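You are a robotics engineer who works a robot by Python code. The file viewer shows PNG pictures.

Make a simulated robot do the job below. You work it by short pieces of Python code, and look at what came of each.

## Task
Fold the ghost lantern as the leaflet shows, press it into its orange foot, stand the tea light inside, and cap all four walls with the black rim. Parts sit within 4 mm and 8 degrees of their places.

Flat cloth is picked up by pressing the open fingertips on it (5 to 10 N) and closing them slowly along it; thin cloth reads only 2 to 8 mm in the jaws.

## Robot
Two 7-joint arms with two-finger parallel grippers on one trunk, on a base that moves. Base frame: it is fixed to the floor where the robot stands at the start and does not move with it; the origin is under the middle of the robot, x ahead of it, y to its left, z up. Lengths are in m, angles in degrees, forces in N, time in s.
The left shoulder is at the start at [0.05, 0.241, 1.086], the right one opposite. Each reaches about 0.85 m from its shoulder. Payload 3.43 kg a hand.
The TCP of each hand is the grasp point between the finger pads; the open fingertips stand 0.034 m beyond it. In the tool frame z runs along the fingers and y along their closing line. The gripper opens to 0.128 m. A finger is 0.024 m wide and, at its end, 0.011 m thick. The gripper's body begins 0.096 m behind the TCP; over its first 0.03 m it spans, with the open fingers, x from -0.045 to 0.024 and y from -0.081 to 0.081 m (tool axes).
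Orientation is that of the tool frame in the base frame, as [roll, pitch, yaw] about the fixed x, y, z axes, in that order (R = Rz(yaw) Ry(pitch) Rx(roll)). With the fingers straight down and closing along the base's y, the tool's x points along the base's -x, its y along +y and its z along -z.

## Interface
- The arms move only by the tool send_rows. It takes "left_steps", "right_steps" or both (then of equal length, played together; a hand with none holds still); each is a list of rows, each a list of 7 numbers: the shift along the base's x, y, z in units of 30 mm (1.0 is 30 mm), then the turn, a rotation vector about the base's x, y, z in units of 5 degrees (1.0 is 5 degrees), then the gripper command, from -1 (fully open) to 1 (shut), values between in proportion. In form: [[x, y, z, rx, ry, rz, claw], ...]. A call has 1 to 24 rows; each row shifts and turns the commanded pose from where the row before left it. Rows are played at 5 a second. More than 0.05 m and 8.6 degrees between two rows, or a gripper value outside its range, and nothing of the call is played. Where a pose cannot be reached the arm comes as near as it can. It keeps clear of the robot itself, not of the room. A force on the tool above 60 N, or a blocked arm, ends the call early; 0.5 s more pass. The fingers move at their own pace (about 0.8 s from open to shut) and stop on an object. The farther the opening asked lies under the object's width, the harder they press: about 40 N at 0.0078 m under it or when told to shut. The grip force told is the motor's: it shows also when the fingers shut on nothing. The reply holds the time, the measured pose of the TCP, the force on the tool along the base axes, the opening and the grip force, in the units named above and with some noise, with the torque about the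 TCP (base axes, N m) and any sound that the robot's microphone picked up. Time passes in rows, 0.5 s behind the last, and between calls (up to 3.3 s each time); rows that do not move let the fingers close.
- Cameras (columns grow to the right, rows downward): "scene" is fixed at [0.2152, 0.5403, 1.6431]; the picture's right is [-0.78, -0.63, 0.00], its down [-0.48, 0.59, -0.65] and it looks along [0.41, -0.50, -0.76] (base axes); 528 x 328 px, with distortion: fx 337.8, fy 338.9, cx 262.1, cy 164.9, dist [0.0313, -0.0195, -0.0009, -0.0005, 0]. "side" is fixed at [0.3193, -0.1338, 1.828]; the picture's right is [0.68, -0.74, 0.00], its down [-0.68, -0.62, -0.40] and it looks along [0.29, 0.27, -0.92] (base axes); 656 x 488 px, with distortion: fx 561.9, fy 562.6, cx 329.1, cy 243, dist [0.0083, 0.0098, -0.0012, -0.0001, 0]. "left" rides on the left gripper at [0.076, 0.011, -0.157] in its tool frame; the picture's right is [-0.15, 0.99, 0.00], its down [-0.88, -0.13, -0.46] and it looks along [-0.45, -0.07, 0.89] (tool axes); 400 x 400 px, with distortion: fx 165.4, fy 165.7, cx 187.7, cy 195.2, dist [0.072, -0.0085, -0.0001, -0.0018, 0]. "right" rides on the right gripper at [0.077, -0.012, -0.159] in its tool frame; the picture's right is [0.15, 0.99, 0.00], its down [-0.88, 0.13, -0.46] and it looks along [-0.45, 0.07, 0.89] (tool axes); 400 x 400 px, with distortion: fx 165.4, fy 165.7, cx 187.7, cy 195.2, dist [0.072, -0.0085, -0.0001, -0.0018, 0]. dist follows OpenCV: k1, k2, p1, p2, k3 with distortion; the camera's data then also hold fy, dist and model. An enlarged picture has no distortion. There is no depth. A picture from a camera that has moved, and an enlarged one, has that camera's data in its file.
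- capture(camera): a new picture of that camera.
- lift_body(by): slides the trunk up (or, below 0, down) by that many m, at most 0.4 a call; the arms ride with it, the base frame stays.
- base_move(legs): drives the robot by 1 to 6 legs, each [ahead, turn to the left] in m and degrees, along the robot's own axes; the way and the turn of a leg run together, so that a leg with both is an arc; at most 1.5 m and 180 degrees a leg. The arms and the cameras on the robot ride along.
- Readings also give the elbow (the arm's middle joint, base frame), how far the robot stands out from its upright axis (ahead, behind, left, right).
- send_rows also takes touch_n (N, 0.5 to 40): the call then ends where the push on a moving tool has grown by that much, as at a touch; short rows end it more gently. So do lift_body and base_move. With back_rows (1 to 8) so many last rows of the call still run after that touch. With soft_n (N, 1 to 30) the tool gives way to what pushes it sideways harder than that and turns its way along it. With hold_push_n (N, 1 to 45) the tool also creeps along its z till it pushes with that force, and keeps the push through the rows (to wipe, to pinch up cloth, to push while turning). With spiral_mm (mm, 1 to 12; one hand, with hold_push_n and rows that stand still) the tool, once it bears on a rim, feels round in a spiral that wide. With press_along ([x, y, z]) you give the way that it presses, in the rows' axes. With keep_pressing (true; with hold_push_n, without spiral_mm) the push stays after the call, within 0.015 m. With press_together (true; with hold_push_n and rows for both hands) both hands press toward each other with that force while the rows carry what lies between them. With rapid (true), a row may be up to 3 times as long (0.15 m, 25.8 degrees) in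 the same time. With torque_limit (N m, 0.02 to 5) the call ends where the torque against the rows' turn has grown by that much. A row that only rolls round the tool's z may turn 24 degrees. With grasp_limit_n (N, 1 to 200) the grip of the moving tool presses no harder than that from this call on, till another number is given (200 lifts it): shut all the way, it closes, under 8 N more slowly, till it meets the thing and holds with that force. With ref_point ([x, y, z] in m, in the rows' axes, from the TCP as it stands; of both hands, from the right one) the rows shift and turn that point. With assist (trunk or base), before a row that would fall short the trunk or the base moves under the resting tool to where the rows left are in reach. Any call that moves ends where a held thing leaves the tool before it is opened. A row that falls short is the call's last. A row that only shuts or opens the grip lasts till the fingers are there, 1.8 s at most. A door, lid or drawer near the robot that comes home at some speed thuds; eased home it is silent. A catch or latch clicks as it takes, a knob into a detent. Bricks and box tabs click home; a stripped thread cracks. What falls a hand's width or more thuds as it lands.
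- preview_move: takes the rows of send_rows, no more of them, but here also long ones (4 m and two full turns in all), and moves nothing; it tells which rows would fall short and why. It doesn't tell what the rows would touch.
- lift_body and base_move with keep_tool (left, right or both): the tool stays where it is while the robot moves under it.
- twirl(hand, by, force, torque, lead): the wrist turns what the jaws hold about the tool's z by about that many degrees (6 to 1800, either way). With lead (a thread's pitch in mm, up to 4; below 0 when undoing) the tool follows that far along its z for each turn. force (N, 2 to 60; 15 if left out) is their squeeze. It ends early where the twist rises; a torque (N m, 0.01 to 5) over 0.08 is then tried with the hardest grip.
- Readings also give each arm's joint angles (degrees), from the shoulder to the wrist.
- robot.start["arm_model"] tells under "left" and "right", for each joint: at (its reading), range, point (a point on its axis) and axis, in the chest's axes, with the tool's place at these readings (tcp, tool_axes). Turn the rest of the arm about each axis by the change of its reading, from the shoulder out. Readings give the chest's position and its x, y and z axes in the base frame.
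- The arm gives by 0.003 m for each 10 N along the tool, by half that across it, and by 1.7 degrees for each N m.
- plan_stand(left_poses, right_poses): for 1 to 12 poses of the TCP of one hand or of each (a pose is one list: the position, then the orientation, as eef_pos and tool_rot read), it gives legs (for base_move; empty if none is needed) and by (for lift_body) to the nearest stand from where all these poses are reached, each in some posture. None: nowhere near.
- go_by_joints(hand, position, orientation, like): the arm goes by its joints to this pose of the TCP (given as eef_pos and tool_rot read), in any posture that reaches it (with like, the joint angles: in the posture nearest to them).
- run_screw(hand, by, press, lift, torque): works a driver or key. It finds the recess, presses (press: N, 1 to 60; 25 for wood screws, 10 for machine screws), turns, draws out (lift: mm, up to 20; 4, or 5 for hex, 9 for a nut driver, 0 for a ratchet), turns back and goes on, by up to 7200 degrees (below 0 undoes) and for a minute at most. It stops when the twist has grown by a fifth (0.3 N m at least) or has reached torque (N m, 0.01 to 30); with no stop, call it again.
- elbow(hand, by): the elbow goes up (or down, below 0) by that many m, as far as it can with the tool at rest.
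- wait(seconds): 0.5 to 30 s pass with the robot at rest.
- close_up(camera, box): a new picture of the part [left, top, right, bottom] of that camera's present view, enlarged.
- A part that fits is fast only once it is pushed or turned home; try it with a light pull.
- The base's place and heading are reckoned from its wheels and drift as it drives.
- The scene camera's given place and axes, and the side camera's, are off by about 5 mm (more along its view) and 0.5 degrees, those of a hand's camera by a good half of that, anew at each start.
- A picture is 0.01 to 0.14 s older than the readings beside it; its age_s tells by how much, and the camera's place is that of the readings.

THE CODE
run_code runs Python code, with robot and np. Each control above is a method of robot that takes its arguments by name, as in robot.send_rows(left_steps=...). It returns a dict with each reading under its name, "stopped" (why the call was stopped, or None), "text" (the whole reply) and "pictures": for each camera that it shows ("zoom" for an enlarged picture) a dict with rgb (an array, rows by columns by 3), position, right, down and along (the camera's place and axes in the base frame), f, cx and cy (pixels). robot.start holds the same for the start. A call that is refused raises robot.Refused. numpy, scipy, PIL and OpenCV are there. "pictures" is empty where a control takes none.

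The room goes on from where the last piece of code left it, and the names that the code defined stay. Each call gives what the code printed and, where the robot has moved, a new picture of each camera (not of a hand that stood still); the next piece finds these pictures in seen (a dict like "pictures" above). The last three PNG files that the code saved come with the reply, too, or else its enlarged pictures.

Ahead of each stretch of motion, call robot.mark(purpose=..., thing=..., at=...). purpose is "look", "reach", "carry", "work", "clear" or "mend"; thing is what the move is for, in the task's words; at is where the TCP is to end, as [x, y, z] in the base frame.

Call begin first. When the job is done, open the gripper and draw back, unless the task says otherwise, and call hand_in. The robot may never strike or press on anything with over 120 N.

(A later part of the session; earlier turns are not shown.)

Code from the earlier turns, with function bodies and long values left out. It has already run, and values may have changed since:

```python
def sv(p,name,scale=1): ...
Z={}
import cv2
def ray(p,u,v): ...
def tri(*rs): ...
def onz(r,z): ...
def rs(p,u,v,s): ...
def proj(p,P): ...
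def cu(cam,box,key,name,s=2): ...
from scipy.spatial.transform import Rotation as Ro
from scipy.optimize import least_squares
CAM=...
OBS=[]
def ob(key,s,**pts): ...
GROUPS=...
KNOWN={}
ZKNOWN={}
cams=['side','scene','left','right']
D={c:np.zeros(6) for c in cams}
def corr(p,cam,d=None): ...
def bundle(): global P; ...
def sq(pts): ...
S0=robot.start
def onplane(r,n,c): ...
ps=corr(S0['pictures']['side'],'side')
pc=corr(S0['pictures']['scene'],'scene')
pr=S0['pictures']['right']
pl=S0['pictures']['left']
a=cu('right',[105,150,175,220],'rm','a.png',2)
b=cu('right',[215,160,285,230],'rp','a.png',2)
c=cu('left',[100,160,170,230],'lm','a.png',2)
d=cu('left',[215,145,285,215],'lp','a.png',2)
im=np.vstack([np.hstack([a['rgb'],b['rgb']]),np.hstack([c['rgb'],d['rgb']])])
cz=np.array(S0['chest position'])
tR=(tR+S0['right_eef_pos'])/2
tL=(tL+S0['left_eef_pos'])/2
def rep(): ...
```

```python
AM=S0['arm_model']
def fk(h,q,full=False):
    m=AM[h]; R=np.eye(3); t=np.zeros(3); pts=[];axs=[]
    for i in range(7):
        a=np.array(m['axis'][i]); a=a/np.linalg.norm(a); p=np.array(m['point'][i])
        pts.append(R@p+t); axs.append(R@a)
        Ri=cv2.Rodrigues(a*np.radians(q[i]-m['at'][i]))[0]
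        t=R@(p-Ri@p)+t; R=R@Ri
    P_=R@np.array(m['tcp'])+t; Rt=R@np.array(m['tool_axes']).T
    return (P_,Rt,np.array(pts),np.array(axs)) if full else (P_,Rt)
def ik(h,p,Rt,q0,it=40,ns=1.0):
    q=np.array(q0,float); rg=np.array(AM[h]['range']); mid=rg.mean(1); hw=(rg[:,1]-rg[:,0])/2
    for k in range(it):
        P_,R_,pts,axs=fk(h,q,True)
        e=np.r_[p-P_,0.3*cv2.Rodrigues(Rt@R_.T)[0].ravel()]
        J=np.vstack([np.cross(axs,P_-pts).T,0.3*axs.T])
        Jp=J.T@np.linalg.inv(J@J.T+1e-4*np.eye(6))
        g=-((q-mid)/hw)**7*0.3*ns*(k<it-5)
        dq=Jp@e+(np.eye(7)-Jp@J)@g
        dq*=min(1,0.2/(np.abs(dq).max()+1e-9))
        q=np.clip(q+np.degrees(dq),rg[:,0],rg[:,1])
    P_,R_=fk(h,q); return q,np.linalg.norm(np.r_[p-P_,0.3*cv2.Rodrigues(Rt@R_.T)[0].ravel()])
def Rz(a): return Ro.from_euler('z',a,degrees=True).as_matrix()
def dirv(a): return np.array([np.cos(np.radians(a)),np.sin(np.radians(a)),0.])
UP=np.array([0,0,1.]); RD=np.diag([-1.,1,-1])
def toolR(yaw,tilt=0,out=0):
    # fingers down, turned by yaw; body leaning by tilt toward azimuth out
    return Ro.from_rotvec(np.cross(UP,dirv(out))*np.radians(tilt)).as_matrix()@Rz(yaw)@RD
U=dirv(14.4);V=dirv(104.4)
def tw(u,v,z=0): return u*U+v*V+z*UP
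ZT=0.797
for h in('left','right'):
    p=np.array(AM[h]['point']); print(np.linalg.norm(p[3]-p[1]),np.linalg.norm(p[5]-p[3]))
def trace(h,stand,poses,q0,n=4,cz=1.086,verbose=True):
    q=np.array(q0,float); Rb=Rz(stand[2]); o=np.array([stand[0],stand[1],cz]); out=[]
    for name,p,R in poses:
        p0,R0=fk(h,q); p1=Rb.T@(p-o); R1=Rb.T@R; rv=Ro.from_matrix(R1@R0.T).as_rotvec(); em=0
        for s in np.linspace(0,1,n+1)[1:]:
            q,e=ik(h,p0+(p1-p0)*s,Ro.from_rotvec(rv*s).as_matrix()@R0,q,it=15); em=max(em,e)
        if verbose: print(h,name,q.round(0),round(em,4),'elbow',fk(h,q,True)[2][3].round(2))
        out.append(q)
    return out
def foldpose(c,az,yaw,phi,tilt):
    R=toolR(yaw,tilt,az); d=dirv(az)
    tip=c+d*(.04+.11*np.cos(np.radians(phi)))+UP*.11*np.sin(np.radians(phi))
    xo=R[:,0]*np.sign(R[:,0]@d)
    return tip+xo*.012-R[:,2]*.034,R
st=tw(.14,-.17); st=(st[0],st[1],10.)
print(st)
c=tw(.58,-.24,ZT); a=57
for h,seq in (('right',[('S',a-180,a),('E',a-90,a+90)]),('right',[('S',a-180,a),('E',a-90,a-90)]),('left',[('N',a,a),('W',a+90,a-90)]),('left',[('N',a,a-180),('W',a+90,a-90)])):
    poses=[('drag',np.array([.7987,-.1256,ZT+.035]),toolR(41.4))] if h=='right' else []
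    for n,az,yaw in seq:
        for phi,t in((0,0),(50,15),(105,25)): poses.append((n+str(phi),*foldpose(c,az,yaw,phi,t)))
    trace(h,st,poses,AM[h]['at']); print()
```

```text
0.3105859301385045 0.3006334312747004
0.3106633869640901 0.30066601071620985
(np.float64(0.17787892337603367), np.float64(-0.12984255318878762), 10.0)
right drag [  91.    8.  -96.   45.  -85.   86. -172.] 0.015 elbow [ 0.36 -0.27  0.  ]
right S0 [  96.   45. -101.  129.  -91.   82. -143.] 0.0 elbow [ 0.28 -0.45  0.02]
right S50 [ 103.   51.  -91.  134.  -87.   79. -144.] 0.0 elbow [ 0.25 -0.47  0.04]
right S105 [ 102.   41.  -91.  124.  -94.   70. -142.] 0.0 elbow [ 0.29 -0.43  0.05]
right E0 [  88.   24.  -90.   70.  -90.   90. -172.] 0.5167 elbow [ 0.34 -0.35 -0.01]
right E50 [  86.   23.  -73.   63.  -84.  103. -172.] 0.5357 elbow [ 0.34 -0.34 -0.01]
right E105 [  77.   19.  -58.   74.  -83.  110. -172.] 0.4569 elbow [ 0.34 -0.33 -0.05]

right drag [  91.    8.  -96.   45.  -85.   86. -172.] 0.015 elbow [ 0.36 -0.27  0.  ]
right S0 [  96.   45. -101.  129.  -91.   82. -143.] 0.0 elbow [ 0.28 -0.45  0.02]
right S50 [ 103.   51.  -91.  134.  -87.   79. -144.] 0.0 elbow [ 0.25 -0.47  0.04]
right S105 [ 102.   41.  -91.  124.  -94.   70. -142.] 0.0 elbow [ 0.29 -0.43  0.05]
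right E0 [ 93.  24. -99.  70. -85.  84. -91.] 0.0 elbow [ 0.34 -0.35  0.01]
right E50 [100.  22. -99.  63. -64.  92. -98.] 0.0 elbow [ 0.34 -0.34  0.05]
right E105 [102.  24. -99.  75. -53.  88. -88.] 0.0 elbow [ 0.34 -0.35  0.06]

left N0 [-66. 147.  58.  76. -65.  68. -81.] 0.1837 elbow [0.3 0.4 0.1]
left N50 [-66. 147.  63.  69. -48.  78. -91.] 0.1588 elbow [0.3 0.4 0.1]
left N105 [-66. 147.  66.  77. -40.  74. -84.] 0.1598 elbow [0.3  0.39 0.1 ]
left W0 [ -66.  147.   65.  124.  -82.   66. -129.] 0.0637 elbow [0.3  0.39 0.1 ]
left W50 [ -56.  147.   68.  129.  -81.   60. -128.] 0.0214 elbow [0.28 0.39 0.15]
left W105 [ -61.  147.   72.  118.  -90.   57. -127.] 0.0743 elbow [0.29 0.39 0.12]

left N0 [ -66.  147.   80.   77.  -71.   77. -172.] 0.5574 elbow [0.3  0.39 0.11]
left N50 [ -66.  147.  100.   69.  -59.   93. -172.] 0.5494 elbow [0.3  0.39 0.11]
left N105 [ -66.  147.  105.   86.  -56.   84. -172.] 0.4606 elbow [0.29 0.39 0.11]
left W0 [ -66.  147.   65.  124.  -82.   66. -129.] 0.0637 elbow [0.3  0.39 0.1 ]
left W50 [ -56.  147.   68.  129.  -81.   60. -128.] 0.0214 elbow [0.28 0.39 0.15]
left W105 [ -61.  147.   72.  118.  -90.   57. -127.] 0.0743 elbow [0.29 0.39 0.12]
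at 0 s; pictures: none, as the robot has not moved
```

```python
st=(0.15,0,0)
c=tw(.58,-.235,ZT); a=55; print(c)
F=np.array([.542,.146,0])
for h,seq in (('right',[('S',a-180,a),('E',a-90,a-90)]),('left',[('N',a,a),('W',a+90,a-90)])):
    poses=[('drag',np.array([.709,-.205,ZT+.035]),toolR(41.4))] if h=='right' else []
    for n,az,yaw in seq:
        for phi,t in((0,0),(25,12),(50,15),(105,25)): poses.append((n+str(phi),*foldpose(c,az,yaw,phi,t*(1.3 if n in 'SW' else 1))))
    poses+=[('pick',c+UP*.06,toolR(a if h=='left' else a-90)),('foot',F+UP*.93,toolR(14.4)),('press',F+UP*.845,toolR(14.4))]
    if h=='left': poses+=[('tea',np.array([.487,.359,.84]),toolR(59.4)),('over',F+UP*.98,toolR(59.4)),('rim',np.array([.51,.272,.85]),toolR(104.4)),('cap',F+UP*.99,toolR(104.4)),('rim',np.array([.51,.272,.85]),toolR(14.4))]
    trace(h,st,poses,AM[h]['at'] if h=='right' else [110,25,-100,80,-70,85,-80]); print()
pr=corr(S0['pictures']['right'],'right'); pl=corr(S0['pictures']['left'],'left')
X,e=tri(ray(pr,263,131),ray(pl,209,119)); print('leg foot',X,e,X@U)
X,e=tri(ray(pr,297,140),ray(pl,226,124)); print(X,e,X@U)
print('shelf front', onz(rs(corr(Z['x'],'scene'),500,400,2),0.4))
```

```text
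[ 0.6202 -0.0834  0.797 ]
right drag [  92.   32.  -96.   74.  -87.   85. -172.] 0.0396 elbow [ 0.32 -0.39  0.01]
right S0 [  95.   55.  -99.  122.  -91.   84. -168.] 0.0 elbow [ 0.24 -0.48  0.01]
right S25 [  93.   68.  -90.  130.  -89.   76. -172.] 0.0047 elbow [ 0.18 -0.52  0.01]
right S50 [  91.   65.  -81.  128.  -87.   78. -171.] 0.0 elbow [ 0.2  -0.51  0.01]
right S105 [  90.   56.  -83.  123.  -93.   65. -167.] 0.0 elbow [ 0.24 -0.49  0.  ]
right E0 [  91.   21.  -96.   56.  -86.   86. -110.] 0.0 elbow [ 0.35 -0.33  0.  ]
right E25 [  94.   14.  -98.   37.  -72.   96. -122.] 0.0 elbow [ 0.35 -0.3   0.02]
right E50 [ 100.   16. -102.   43.  -63.   97. -118.] 0.0 elbow [ 0.35 -0.31  0.05]
right E105 [ 103.   22. -103.   63.  -51.   95. -105.] 0.0 elbow [ 0.34 -0.34  0.06]
right pick [ 102.   24. -104.   93.  -80.   80.  -78.] 0.0 elbow [ 0.34 -0.35  0.05]
right foot [ 108.  -14.  -95.   70.  -70.   87. -112.] 0.0 elbow [ 0.33 -0.15  0.09]
right press [  96.  -14.  -98.   72.  -81.   83. -110.] 0.0 elbow [ 0.35 -0.15  0.03]

left N0 [  94.    8. -101.   60.  -81.   83.  -74.] 0.0 elbow [0.36 0.27 0.02]
left N25 [ 95.  10. -96.  54. -71.  87. -82.] 0.0 elbow [0.36 0.28 0.02]
left N50 [ 99.  10. -97.  55. -65.  88. -80.] 0.0 elbow [0.36 0.27 0.05]
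left N105 [ 99.   7. -94.  61. -57.  83. -72.] 0.0 elbow [0.36 0.26 0.05]
left W0 [  99.   15. -102.  113.  -86.   78. -118.] 0.0 elbow [0.35 0.3  0.04]
left W25 [ 104.   22.  -99.  127.  -97.   74. -108.] 0.0 elbow [0.34 0.34 0.07]
left W50 [ 108.   21.  -96.  124.  -95.   74. -110.] 0.0 elbow [0.33 0.33 0.09]
left W105 [ 106.   16.  -98.  114. -108.   67. -111.] 0.0 elbow [0.34 0.31 0.08]
left pick [ 97.  -5. -98.  67. -80.  84. -54.] 0.0 elbow [0.36 0.19 0.03]
left foot [ 112.   40. -100.  114.  -73.   87.  -93.] 0.0 elbow [0.28 0.43 0.09]
left press [ 100.   40. -102.  116.  -86.   81.  -91.] 0.0 elbow [0.3  0.43 0.04]
left tea [ 93.  84. -96. 126. -91.  88. -78.] 0.0 elbow [0.1  0.55 0.  ]
left over [119.  39. -99. 111. -66.  91. -50.] 0.0 elbow [0.27 0.42 0.12]
left rim [ 102.   67. -103.  126.  -88.   85.  -17.] 0.0 elbow [0.19 0.52 0.02]
left cap [ 121.   39. -100.  110.  -64.   91.   -6.] 0.0 elbow [0.27 0.42 0.13]
left rim [ 101.   67. -102.  126.  -88.   86. -107.] 0.0 elbow [0.19 0.52 0.02]

leg foot [0.3425 0.3972 0.0812] [0.0011, 0.0011] 0.43056044459343035
[0.3506 0.4387 0.3965] [0.004, 0.004] 0.448652858007883
shelf front [ 0.2376 -0.1901  0.4   ]
at 0 s; pictures: none, as the robot has not moved
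```

```python
LAST=dict(S0)
def upd(r,show=True):
    LAST.update({k:v for k,v in r.items() if k!='pictures'})
    if show: print(r['text'])
    return r
def pose(h): return np.array(LAST[h+'_eef_pos'],float),Ro.from_euler('xyz',LAST[h+'_tool_rot'],degrees=True).as_matrix()
def claw(w): return float(np.clip(1-2*w/0.128,-1,1))
GW={'left':.128,'right':.128}
def torows(seq):
    return [[*map(float,(b[0]-a[0])/.03),*map(float,np.degrees(Ro.from_matrix(b[1]@a[1].T).as_rotvec())/5),claw(b[2])] for a,b in zip(seq[:-1],seq[1:])]
def smooth(h,wps,n=None,vmax=.04,wmax=8.,start=None,rnd=.08):
    # waypoints (p,R,w) -> eased, corner-rounded sequence of poses
    from scipy.ndimage import gaussian_filter1d
    p0,R0=start or pose(h); W=[(p0,R0,GW[h])]+list(wps)
    L=np.cumsum([0]+[max(np.linalg.norm(b[0]-a[0])/vmax,np.degrees(Ro.from_matrix(b[1]@a[1].T).magnitude())/wmax,1e-3) for a,b in zip(W[:-1],W[1:])])
    X=np.array([np.r_[p,Ro.from_matrix(R@R0.T).as_rotvec(),w] for p,R,w in W])
    s=np.linspace(0,L[-1],401); Y=np.array([np.interp(s,L,X[:,i]) for i in range(7)]).T
    Yp=np.vstack([2*Y[0]-Y[:0:-1],Y,2*Y[-1]-Y[-2::-1]]); Y=gaussian_filter1d(Yp,min(400*rnd,400*.4/L[-1]),axis=0)[400:801]
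    n=n or int(np.ceil(L[-1]+2))
    v=np.minimum(1,np.minimum(np.arange(1,n+1),np.arange(n,0,-1))/3); t=np.r_[0,np.cumsum(v)]/v.sum()*L[-1]
    Q=np.array([np.interp(t,s,Y[:,i]) for i in range(7)]).T
    return [(q[:3],Ro.from_rotvec(q[3:6]).as_matrix()@R0,q[6]) for q in Q]
def play(seqs,preview=False,**kw):
    rows={h:torows(s) for h,s in seqs.items()}; n=max(len(r) for r in rows.values())
    for h in rows: rows[h]+=[[0]*6+[rows[h][-1][6]]]*(n-len(rows[h]))
    if preview:
        print(n,robot.preview_move(**{h+'_steps':r[:24] for h,r in rows.items()})['text']); return
    for i in range(0,n,24):
        r=upd(robot.send_rows(**{h+'_steps':x[i:i+24] for h,x in rows.items()},**kw),False)
        if r['stopped']: break
    for h in seqs: GW[h]=seqs[h][-1][2]
    print(r['text']); return r
def go(preview=False,opt={},**kw):
    w={h:kw.pop(h) for h in('left','right') if h in kw}
    n=max(len(smooth(h,w[h],**opt))-1 for h in w)
    return play({h:smooth(h,w[h],**{**opt,'n':n}) for h in w},preview,**kw)
def mark(p,t,at): robot.mark(purpose=p,thing=t,at=[float(x) for x in at])
C0=np.array([.7987,-.1256,ZT]); pd=C0+dirv(41.4-180)*.122
mark('reach','ghost lantern',pd+UP*.035)
upd(robot.base_move(legs=[[0.16,0]]))
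go(True,right=[(pd+UP*.10,toolR(-132),.03),(pd+UP*.055,toolR(-138.6),.03)])
```

```text
time_s: 3.4
left_eef_pos: [0.4922, 0.2636, 1.0681]
left_tool_rot: [-180.0, 0.0, -180.0]
left_contact_force: [0.7, -0.7, -0.1]
left_wrist_torque: [0.02, 0.03, -0.03]
left_opening: 0.128
left_finger_force: 0.0
left_joint angles: [-18.1, 130.6, 44.3, 112.2, -47.2, 91.5, -134.9]
left_elbow: [0.2725, 0.466, 1.2831]
right_eef_pos: [0.5012, -0.0926, 1.1046]
right_tool_rot: [-180.0, -0.1, -180.0]
right_contact_force: [0.9, 0.1, -0.8]
right_wrist_torque: [-0.04, 0.01, 0.01]
right_opening: 0.1277
right_finger_force: 0.0
right_joint angles: [113.0, 25.1, -69.2, 98.3, -62.3, 115.2, -96.6]
right_elbow: [0.4538, -0.3577, 1.2049]
trunk travel left (down, up): [-0.257, 0.144]
robot x, y, heading: [0.1398, -0.0009, 0.1]
stands out: [0.406, 0.28, 0.541, 0.422]
chest position: [0.139, -0.0005, 1.0855]
chest axes: [[1.0, -0.0005, -0.0002], [0.0005, 1.0, 0.0], [0.0002, 0.0, 1.0]]
stops so far: 1
stopped in leg 1: the robot was blocked (base on something outside, ahead, 0.10 m up); the commanded pose is now the measured one
20 every row is in reach
at 3 s; pictures: scene, right, left, side
```

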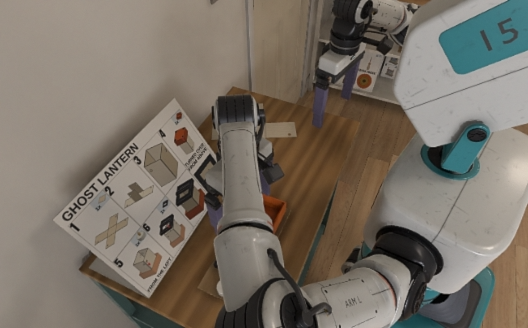

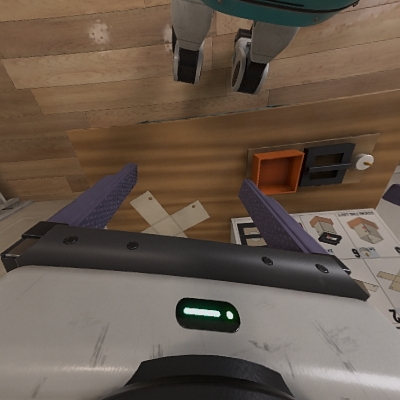

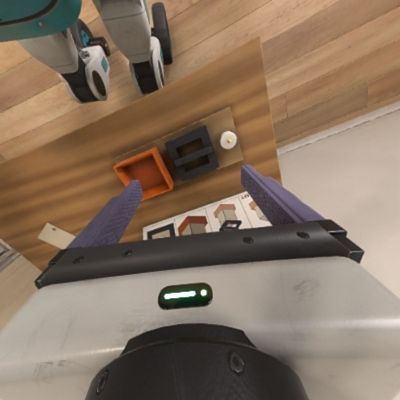

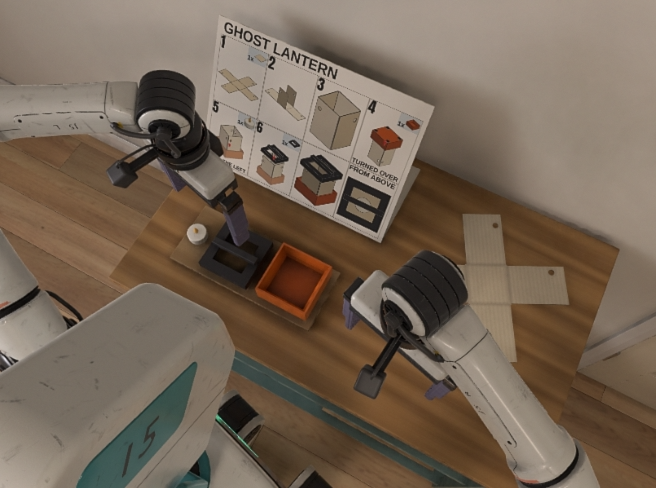

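```python
print(seen['side']['position'],seen['scene']['position'])
a=cu('right',[120,160,220,260],'r2','a.png'); b=cu('right',[243,100,383,240],'r3','a.png')
c=cu('left',[108,90,248,230],'l2','a.png'); d=cu('left',[20,195,100,275],'l3','a.png')
im=np.vstack([np.hstack([a['rgb'],b['rgb']]),np.hstack([c['rgb'],d['rgb']])])
sv({'rgb':np.clip(im*1.4,0,255)},'a.png',2)
cu('side',[330,290,470,410],'s2','b.png',2)
cu('scene',[295,70,375,135],'c2','c.png',2.5)
```

```text
[ 0.3193 -0.1338  1.828 ] [0.2152 0.5403 1.6431]
at 3 s; pictures: a.png, b.png, c.png
```

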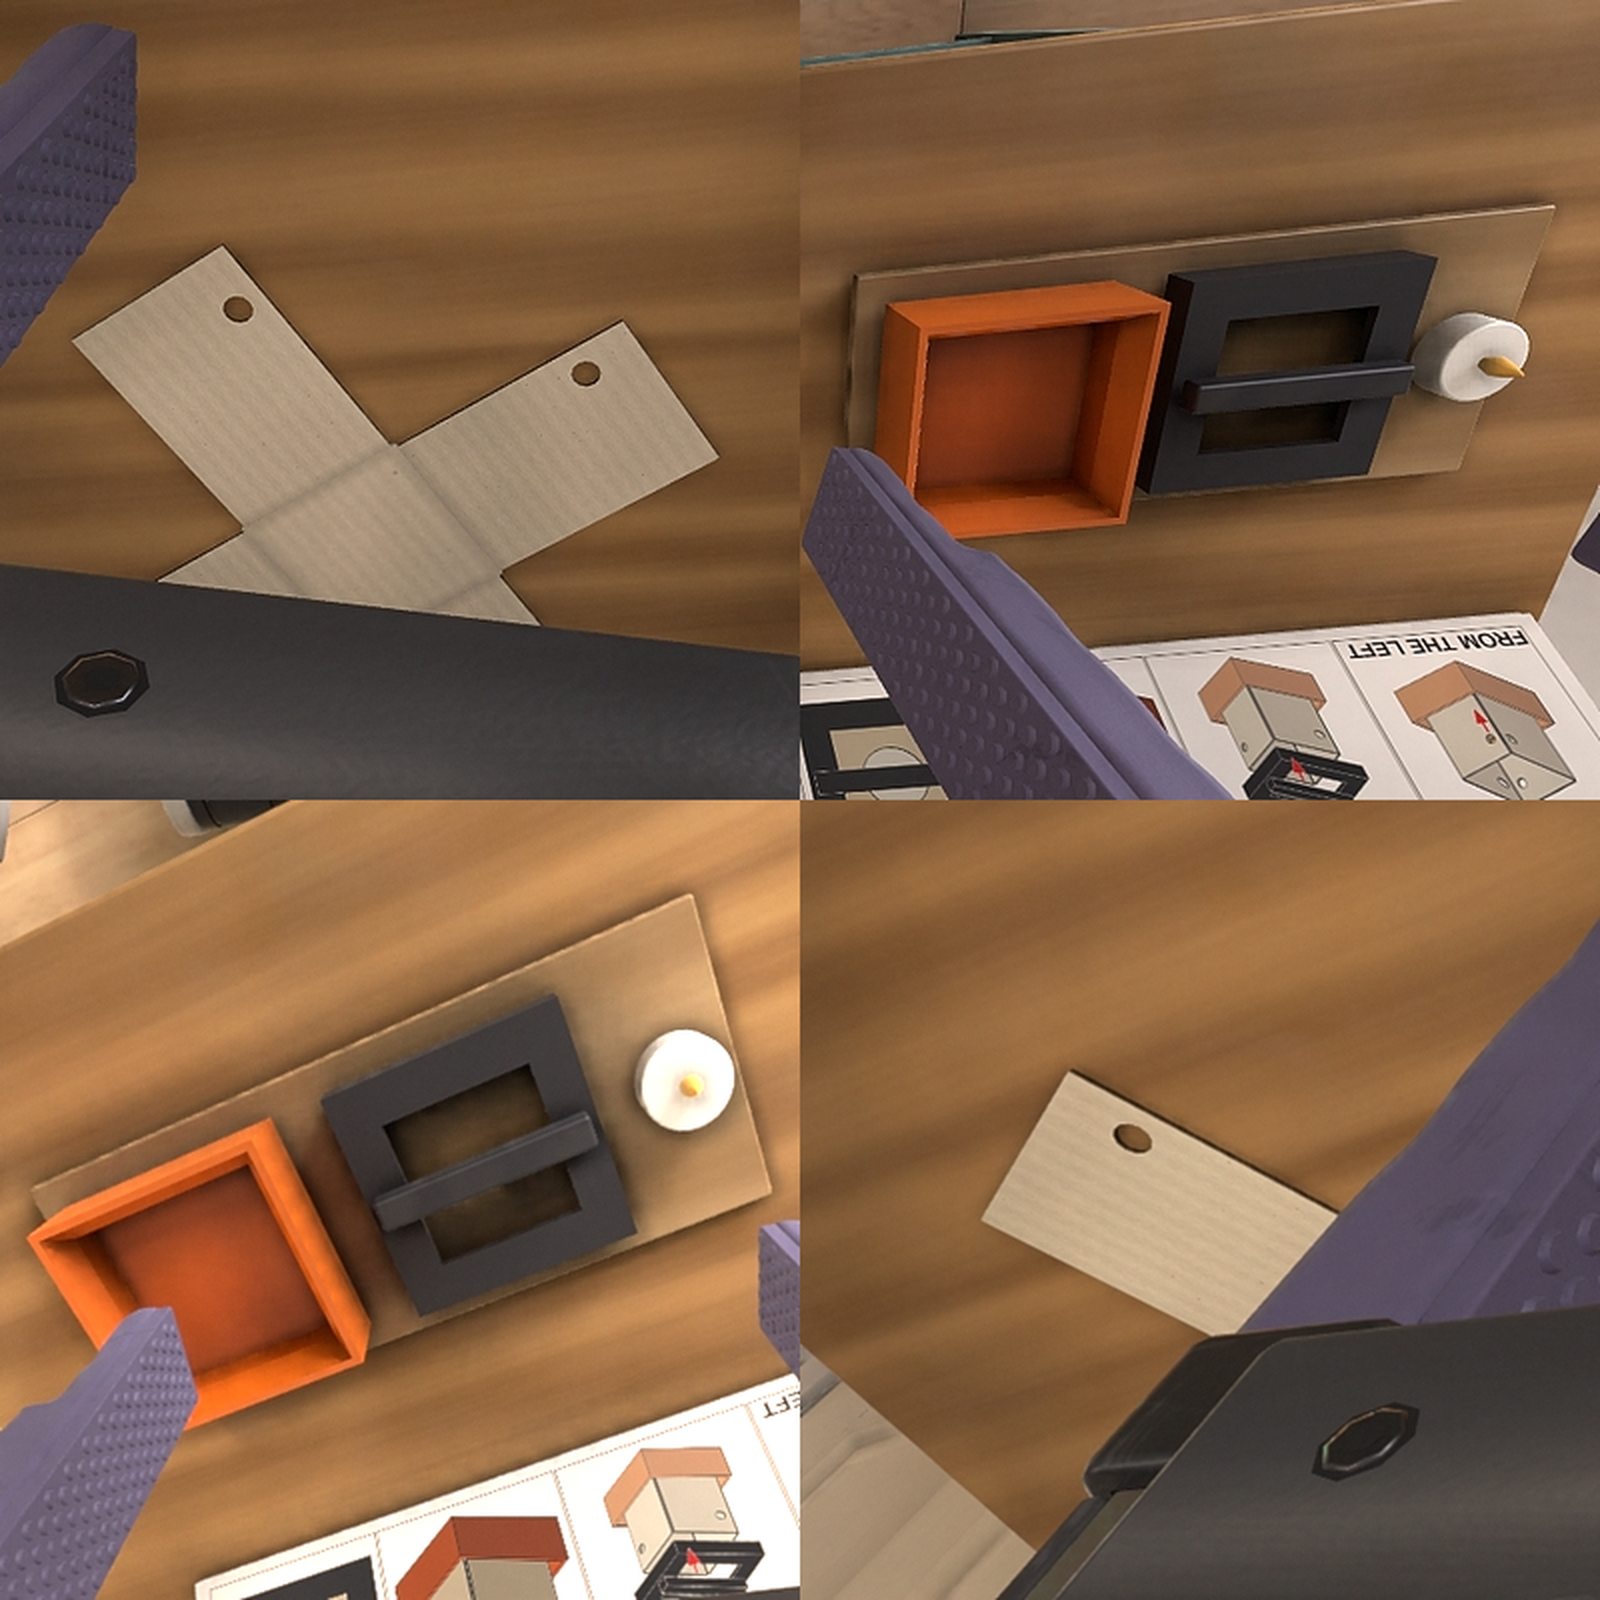

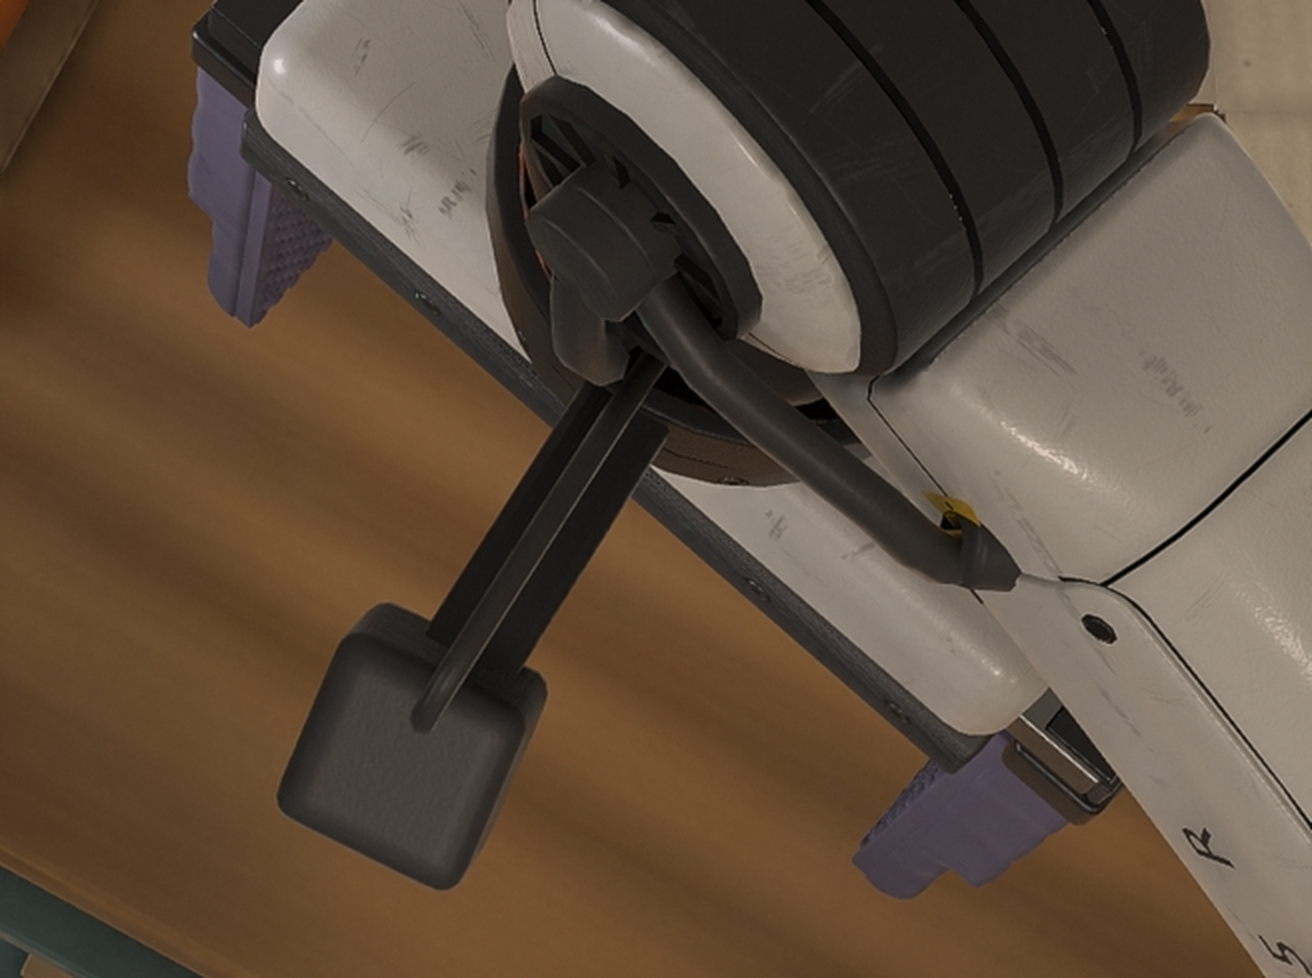

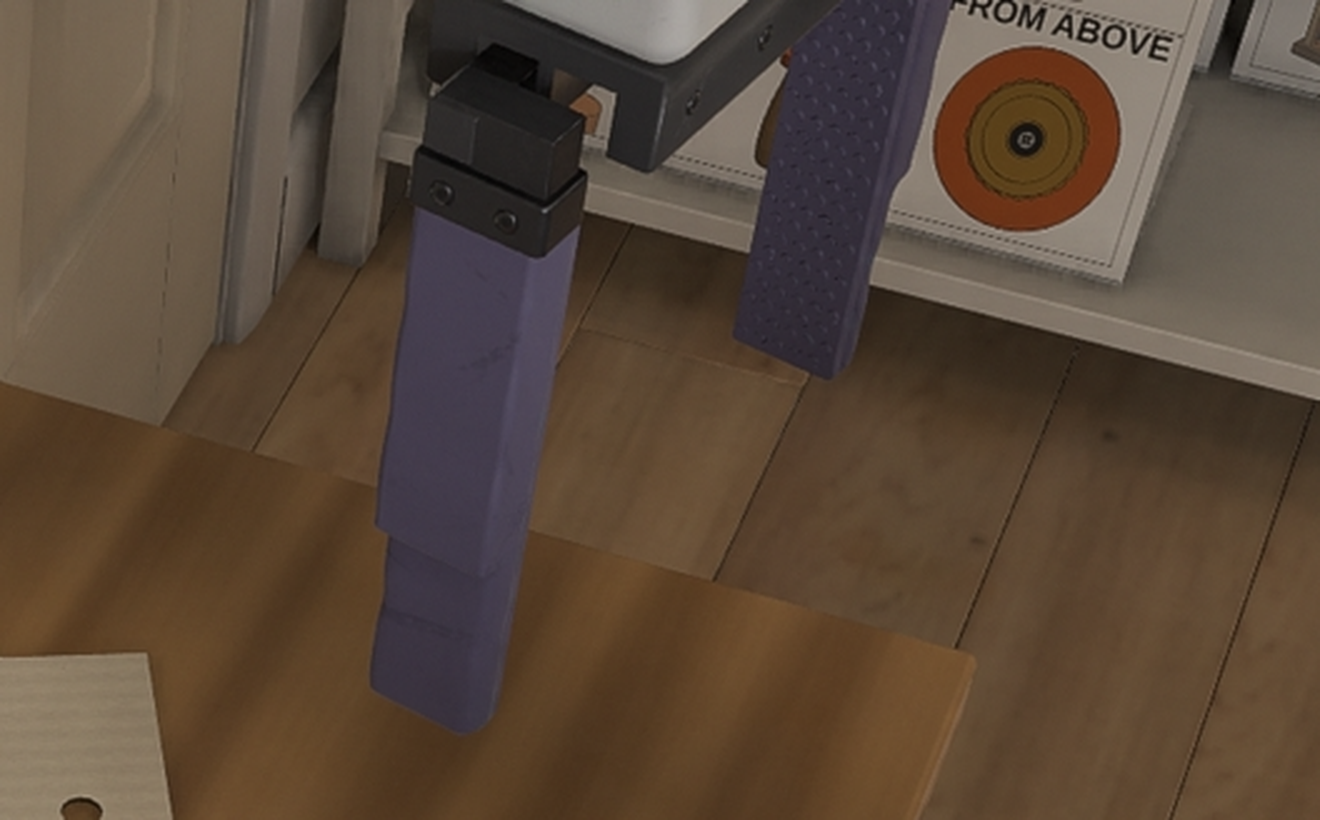

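```python
CAM.update(r2='right',r3='right',l2='left',l3='left',s2='side',c2='scene')
n0=len(OBS)
ob('r2',2,S1=(72,342),S2=(222,246),hS=(237,309),W1=(623,321),W2=(720,457),hW=(585.5,373.5),cSW=(395,443),cSE=(240,529),cNW=(504,573))
ob('r3',2,f3=(121,331),f4=(371,303),f1=(325,524),fi3=(130,337),fi4=(360,311),fi1=(321,518),fb3=(88,304),fb4=(314,281),r4=(638,258),r3=(393,281),r1=(567,474),r2=(350,493),ri4=(580,306),ri3=(428,321),ri1=(538,442),ri2=(398,454),flame=(725,376),b4=(755,207),b1=(660,470),b3=(56,276),rb4=(608,251),rb3=(370,274))
ob('l2',2,f3=(28,438),f1=(365,561),fi3=(42,441),fi4=(247,364),fi1=(352,558),fb4=(271,318),r4=(555,195),r1=(637,431),r2=(421,516),ri4=(531,263),ri3=(384,327),ri1=(583,408),ri2=(443,465),b4=(692,95),b1=(771,391),b3=(32,390))
ob('l3',2,S2=(271,271),S1=(181,420),hS=(333,338))
for k,n,u,v in OBS[n0:]:
    if n in('S2','W1','fi4','ri3'): print(k,n,onz(ray(corr(Z[k],CAM[k]),u,v),P[n][2])-P[n])
t=pose('right')[0]
ob('s2',2,Q1=(250,327),Q2=(852,860)); ob('c2',2.5,Q2=(830,380),Q3=(733,335))
KNOWN['Q1']=(t+[-.0115,.064,-.034],.0006);KNOWN['Q2']=(t+[-.0115,-.064,-.034],.0006);KNOWN['Q3']=(t+[.0115,-.064,-.034],.0006)
bundle(); rep()
for n in ['Q1','Q2','Q3']: print(P[n]-KNOWN[n][0])
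st=(0.139,0,0); c=tw(.575,-.27,ZT); a=54; print(c)
for h,seq,q0 in (('right',[('S',a-180,a-180),('E',a-90,a-90)],AM['right']['at']),('left',[('N',a,a),('W',a+90,a-90)],[110,25,-100,80,-70,85,-80])):
    poses=[('drag',pd+UP*.035,toolR(-138.6))] if h=='right' else []
    for n,az,yaw in seq:
        for phi,t in((0,0),(25,8),(50,14),(105,22)): poses.append((n+str(phi),*foldpose(c,az,yaw,phi,t*(1.5 if n in 'SW' else 1))))
    trace(h,st,poses,q0)
```

```text
r2 S2 [ 0.0022 -0.0021  0.    ]
r2 W1 [ 0.0019 -0.0015  0.    ]
r3 fi4 [ 0.0019 -0.0012  0.    ]
r3 ri3 [ 0.0029 -0.0014  0.    ]
l2 fi4 [ 0.006 -0.004  0.   ]
l2 ri3 [ 0.0021 -0.0016  0.    ]
l3 S2 [-0.0007 -0.0041  0.    ]
side [-0.005  -0.0001 -0.0027] [-0.0175  0.9969  0.1273]
scene [ 0.0002 -0.     -0.0075] [ 0.253  -0.3754  0.5462]
left [-0.0045 -0.0017 -0.0052] [-0.2284  0.204   0.1978]
right [-0.0001 -0.0008  0.0029] [-0.0716 -0.7215  0.1109]
rms 0.8165543936572358 [('cb', 'r1', array([0. , 3.2])), ('l0', 'f3', array([-4.8, -1.2])), ('l0', 'fi3', array([-3.7, -0.6])), ('l2', 'fi4', array([ 1.6, -6.2]))]
f [0.5457 0.1451 0.8475] [0.1044 0.1035 0.1043 0.1049] [13.5889 14.0388 14.3578 14.0474]
fi [0.5458 0.145  0.8475] [0.0971 0.097  0.0964 0.0971] [14.0745 13.6606 14.1538 14.0576]
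r [0.5142 0.2718 0.8192] [0.1036 0.1046 0.1045 0.105 ] [14.098  14.4222 14.3005 13.9306]
ri [0.5141 0.2722 0.8191] [0.0665 0.0664 0.0658 0.0658] [14.648  13.7165 14.1419 14.2958]
b [0.524  0.2329 0.7992] [0.312  0.1301 0.3111 0.1302] [14.132  14.0066 14.1467 14.4057]
[ 0.8042 -0.13    0.7941] [0.0819 0.0812 0.0817 0.0811] [41.2562 41.0252 41.1729 41.1849] [0.492  0.3601 0.8377]
N1 N2 0.07793087182399516 131.2931784699513
N1 S2 0.3038253947502698 40.90213551203707
E1 W2 0.304570361844234 -48.75846899006697
[-0.0001  0.0004  0.    ]
[-0.0007 -0.0016 -0.0004]
[-0.0005 -0.0005  0.0003]
[ 0.6241 -0.1185  0.797 ]
right drag [  97.   30. -106.   71.  -80.   80.   -2.] 0.0 elbow [ 0.33 -0.38  0.03]
right S0 [  95.   60. -100.  120.  -90.   84.    6.] 0.0 elbow [ 0.22 -0.5   0.01]
right S25 [ 94.  69. -91. 125. -87.  80.   2.] 0.0 elbow [ 0.18 -0.52  0.01]
right S50 [ 93.  71. -85. 126. -85.  75.   1.] 0.0 elbow [ 0.17 -0.53  0.01]
right S105 [ 89.  61. -82. 120. -90.  64.   6.] 0.0 elbow [ 0.22 -0.5   0.  ]
right E0 [  91.   22.  -96.   51.  -86.   86. -115.] 0.0 elbow [ 0.34 -0.34  0.  ]
right E25 [  95.   18.  -98.   39.  -75.   94. -123.] 0.0 elbow [ 0.35 -0.32  0.02]
right E50 [  99.   17. -102.   38.  -66.   99. -123.] 0.0 elbow [ 0.35 -0.31  0.04]
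right E105 [ 104.   25. -104.   63.  -54.   95. -107.] 0.0 elbow [ 0.33 -0.35  0.06]
left N0 [  92.   -1. -100.   46.  -81.   84.  -80.] 0.0 elbow [0.36 0.21 0.01]
left N25 [ 95.  -0. -96.  42. -75.  89. -84.] 0.0 elbow [0.36 0.22 0.02]
left N50 [ 98.  -1. -96.  40. -66.  91. -84.] 0.0 elbow [0.36 0.22 0.04]
left N105 [ 99.  -3. -94.  48. -59.  87. -75.] 0.0 elbow [0.35 0.2  0.05]
left W0 [  98.    9. -101.  105.  -85.   78. -122.] 0.0 elbow [0.36 0.27 0.04]
left W25 [ 103.   14.  -98.  116.  -91.   75. -114.] 0.0 elbow [0.35 0.3  0.07]
left W50 [ 107.   16.  -97.  118.  -96.   72. -111.] 0.0 elbow [0.34 0.31 0.09]
left W105 [ 106.   10.  -98.  106. -107.   65. -113.] 0.0 elbow [0.35 0.28 0.08]
at 3 s; pictures: none, as the robot has not moved
```

```python
OBS[:]=[o for o in OBS if (o[0],o[1]) not in [('l2','fi4'),('l0','f3'),('l0','fi3'),('cb','r1')]]
PID={**{k:'R0' for k in['r0','r1','rm','rp','Rm1','Rm2','Rp1','Rp2']},**{k:'L0' for k in['l0','lm','lp','Lm1','Lm2','Lp1','Lp2','sLa','sLb','sLc','sLd']},**{k:'R1' for k in['r2','r3','Q1','Q2','Q3']},'l2':'L1','l3':'L1'}
def bundle():
    global P
    names=sorted({o[1] for o in OBS}); idx={n:i for i,n in enumerate(names)}; pids=sorted(set(PID.values())); m=24+3+3*len(pids)
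    X0=[]
    for n in names:
        rr=[ray(corr(Z[k],CAM[k]),u,v) for k,mm,u,v in OBS if mm==n]
        X0.append(P[n] if n in P else KNOWN[n][0] if n in KNOWN else tri(*rr)[0] if len({tuple(np.round(r[0],2)) for r in rr})>1 else onz(rr[0],0.8))
    x0=np.concatenate([np.concatenate([D[c] for c in cams]),np.zeros(m-24),np.ravel(X0)])
    def res(x):
        d={c:x[6*i:6*i+6] for i,c in enumerate(cams)}; X=x[m:].reshape(-1,3); out=[]; T=x[27:m].reshape(-1,3); R0=Rz(np.degrees(x[26]))
        def tf(pid,p):
            p=p+T[pids.index(pid)]
            return R0@p+[x[24],x[25],0] if pid in('R0','L0') else p
        pc={k:corr(Z[k],CAM[k],d[CAM[k]]) for k in {o[0] for o in OBS}}
        for k,q in pc.items():
            if CAM[k] in('left','right'):
                q['position']=tf(PID[k],q['position'])
                if PID[k] in('R0','L0'):
                    for a in('right','down','along'): q[a]=R0@q[a]
        for k,n,u,v in OBS:
            sig=0.0004 if CAM[k] in('side','scene') else 0.0015
            out+=list((proj(pc[k],X[idx[n]])-[u,v])/Z[k]['f']/sig)
        for c in cams:
            s=1 if c in('side','scene') else .6
            out+=list(d[c][:3]/(np.array([.004,.004,.007])*s))+list(d[c][3:]/(np.radians(.4)*s))
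        for g in GROUPS:
            z=np.array([X[idx[n],2] for n in g if n in idx]); out+=list((z-z.mean())/0.0002)
        for n,(p,s) in KNOWN.items(): out+=list((X[idx[n]]-tf(PID[n],p))/s)
        for n,(p,s) in ZKNOWN.items(): out.append((X[idx[n],2]-p)/s)
        out+=list(T.ravel()/.0005)+list(x[24:27]/[.004,.004,.006])
        return np.array(out)
    r=least_squares(res,x0,loss='soft_l1',f_scale=2,x_scale=0.001,max_nfev=15)
    for i,c in enumerate(cams): D[c]=r.x[6*i:6*i+6]; print(c,D[c][:3],np.degrees(D[c][3:]))
    print('odo',r.x[24:26],np.degrees(r.x[26]))
    P={n:r.x[m:].reshape(-1,3)[idx[n]] for n in names}
    e=res(r.x)[:2*len(OBS)].reshape(-1,2); print('rms',np.sqrt((e**2).mean()),[(o[0],o[1],e[i].round(1)) for i,o in enumerate(OBS) if np.abs(e[i]).max()>2.5])
bundle(); rep()
pd=np.mean([P[n] for n in ['cNW','cNE','cSE','cSW']],0)+dirv(41.2-180)*.122; pd[2]=.798
mark('reach','ghost lantern',pd+UP*.034)
go(right=[(pd+UP*.10,toolR(-132),.03),(pd+UP*.046,toolR(-138.8),.03)])
p,R=pose('right')
r=upd(robot.send_rows(right_steps=[[0,0,-.07,0,0,0,claw(.03)]]*10,touch_n=3))
```

```text
side [0.0004 0.0007 0.003 ] [-0.0239  0.6197  0.0379]
scene [-0.0005  0.0001 -0.0009] [ 0.2888 -0.2458  0.317 ]
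left [-0.0041 -0.0003 -0.0056] [ 0.1233  0.0291 -0.1823]
right [-0.0012 -0.0009  0.004 ] [-0.0848 -0.3198 -0.0722]
odo [ 0.0019 -0.0004] -0.1366645355208051
rms 0.5706117288014122 [('cb', 'rb4', array([0.2, 2.6])), ('r3', 'rb4', array([-2.8, -0.4]))]
f [0.5436 0.1444 0.851 ] [0.1037 0.1027 0.1038 0.104 ] [13.7821 14.3221 14.4787 14.274 ]
fi [0.5436 0.1444 0.851 ] [0.0965 0.0962 0.0962 0.0965] [14.1971 13.9561 14.3832 14.1249]
r [0.5117 0.2701 0.8235] [0.1032 0.1035 0.1039 0.1037] [14.3535 14.7496 14.4893 14.3464]
ri [0.5118 0.2704 0.8235] [0.0659 0.0656 0.0653 0.0651] [14.7388 13.9599 14.3309 14.4613]
b [0.5214 0.2312 0.8044] [0.3091 0.1285 0.3083 0.1285] [14.3039 14.1807 14.3043 14.5534]
[ 0.7992 -0.1269  0.7991] [0.0809 0.0802 0.0806 0.0802] [41.3261 41.2547 41.2927 41.443 ] [0.4896 0.3573 0.8424]
N1 N2 0.07693530336070091 131.37919714809047
N1 S2 0.3000234237466119 41.17603097880092
E1 W2 0.3006843626541259 -48.657363321789894
time_s: 7.9
left_eef_pos: [0.4915, 0.2643, 1.0686]
left_tool_rot: [-180.0, 0.0, -180.0]
left_contact_force: [-0.9, 0.4, 0.0]
left_wrist_torque: [-0.03, 0.01, -0.03]
left_opening: 0.128
left_finger_force: 0.0
left_joint angles: [-18.1, 130.6, 44.2, 112.3, -47.3, 91.4, -134.9]
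left_elbow: [0.2696, 0.4675, 1.2854]
right_eef_pos: [0.7065, -0.2071, 0.8418]
right_tool_rot: [-179.8, 0.2, 41.3]
right_contact_force: [0.0, -0.3, 0.1]
right_wrist_torque: [0.02, 0.0, -0.01]
right_opening: 0.0301
right_finger_force: 0.0
right_joint angles: [101.8, 29.2, -112.5, 71.7, -74.5, 78.0, -2.6]
right_elbow: [0.4607, -0.3753, 1.1386]
right joints allow a turn about the tool's z of: [180.0, -170.0]
trunk travel left (down, up): [-0.257, 0.144]
robot x, y, heading: [0.1396, -0.0009, 0.1]
stands out: [0.639, 0.28, 0.542, 0.449]
chest position: [0.1399, -0.001, 1.0867]
chest axes: [[1.0, -0.0005, 0.0001], [0.0005, 1.0, 0.0], [-0.0001, 0.0, 1.0]]
stops so far: 1
time_s: 9.6
left_eef_pos: [0.4916, 0.2642, 1.0686]
left_tool_rot: [-180.0, 0.0, -180.0]
left_contact_force: [0.4, -0.4, 0.2]
left_wrist_torque: [0.02, -0.02, 0.0]
left_opening: 0.128
left_finger_force: 0.0
left_joint angles: [-18.1, 130.6, 44.2, 112.3, -47.3, 91.4, -134.9]
left_elbow: [0.2696, 0.4675, 1.2854]
right_eef_pos: [0.7069, -0.2087, 0.8363]
right_tool_rot: [-179.9, 0.1, 41.3]
right_contact_force: [-0.6, -0.9, 0.4]
right_wrist_torque: [-0.03, -0.01, 0.0]
right_opening: 0.0301
right_finger_force: 0.1
right_joint angles: [101.1, 28.9, -112.5, 71.2, -74.8, 77.4, -2.8]
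right_elbow: [0.4666, -0.3777, 1.1329]
right joints allow a turn about the tool's z of: [180.0, -170.0]
trunk travel left (down, up): [-0.258, 0.143]
robot x, y, heading: [0.1396, -0.0009, 0.1]
stands out: [0.64, 0.28, 0.541, 0.447]
chest position: [0.1399, -0.001, 1.0866]
chest axes: [[1.0, -0.0006, 0.0], [0.0006, 1.0, 0.0], [0.0, 0.0, 1.0]]
stops so far: 1
stopped in row 6 (right hand): the force on the tool changed by as much as was asked; the commanded pose now lies on the row's line, as far along as the tool got
at 10 s; pictures: scene, right, side
```

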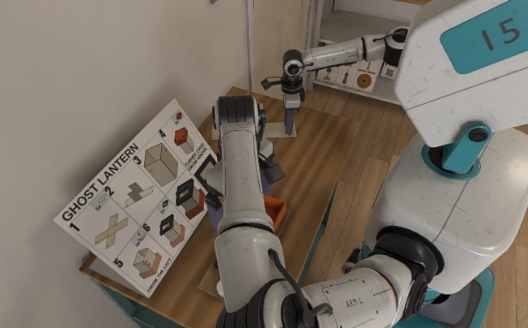

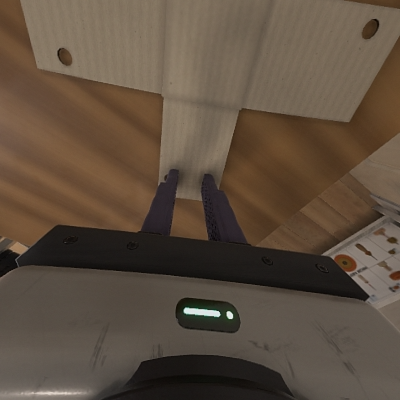

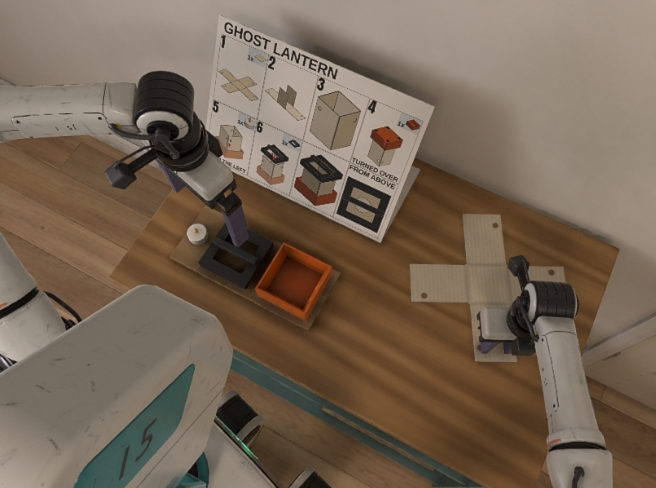

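```python
def quad(cam,boxes,keys,name='a.png',g=1.3):
    ims=[]
    for i,(b,k) in enumerate(zip(boxes,keys)):
        cm=cam if isinstance(cam,str) else cam[i]
        Z[k]=robot.close_up(camera=cm,box=[float(x) for x in b])['pictures']['zoom']; CAM[k]=cm; ims.append(Z[k]['rgb'])
    im=np.hstack(ims[:2]) if len(ims)==2 else np.vstack([np.hstack(ims[:2]),np.hstack(ims[2:])])
    sv({'rgb':np.clip(im*g,0,255)},name,2)
quad('right',[[135,85,260,210],[10,0,130,120],[285,10,400,125],[155,155,225,225]],['r4','r5','r6','r7'])
```

```text
at 10 s; pictures: a.png
```

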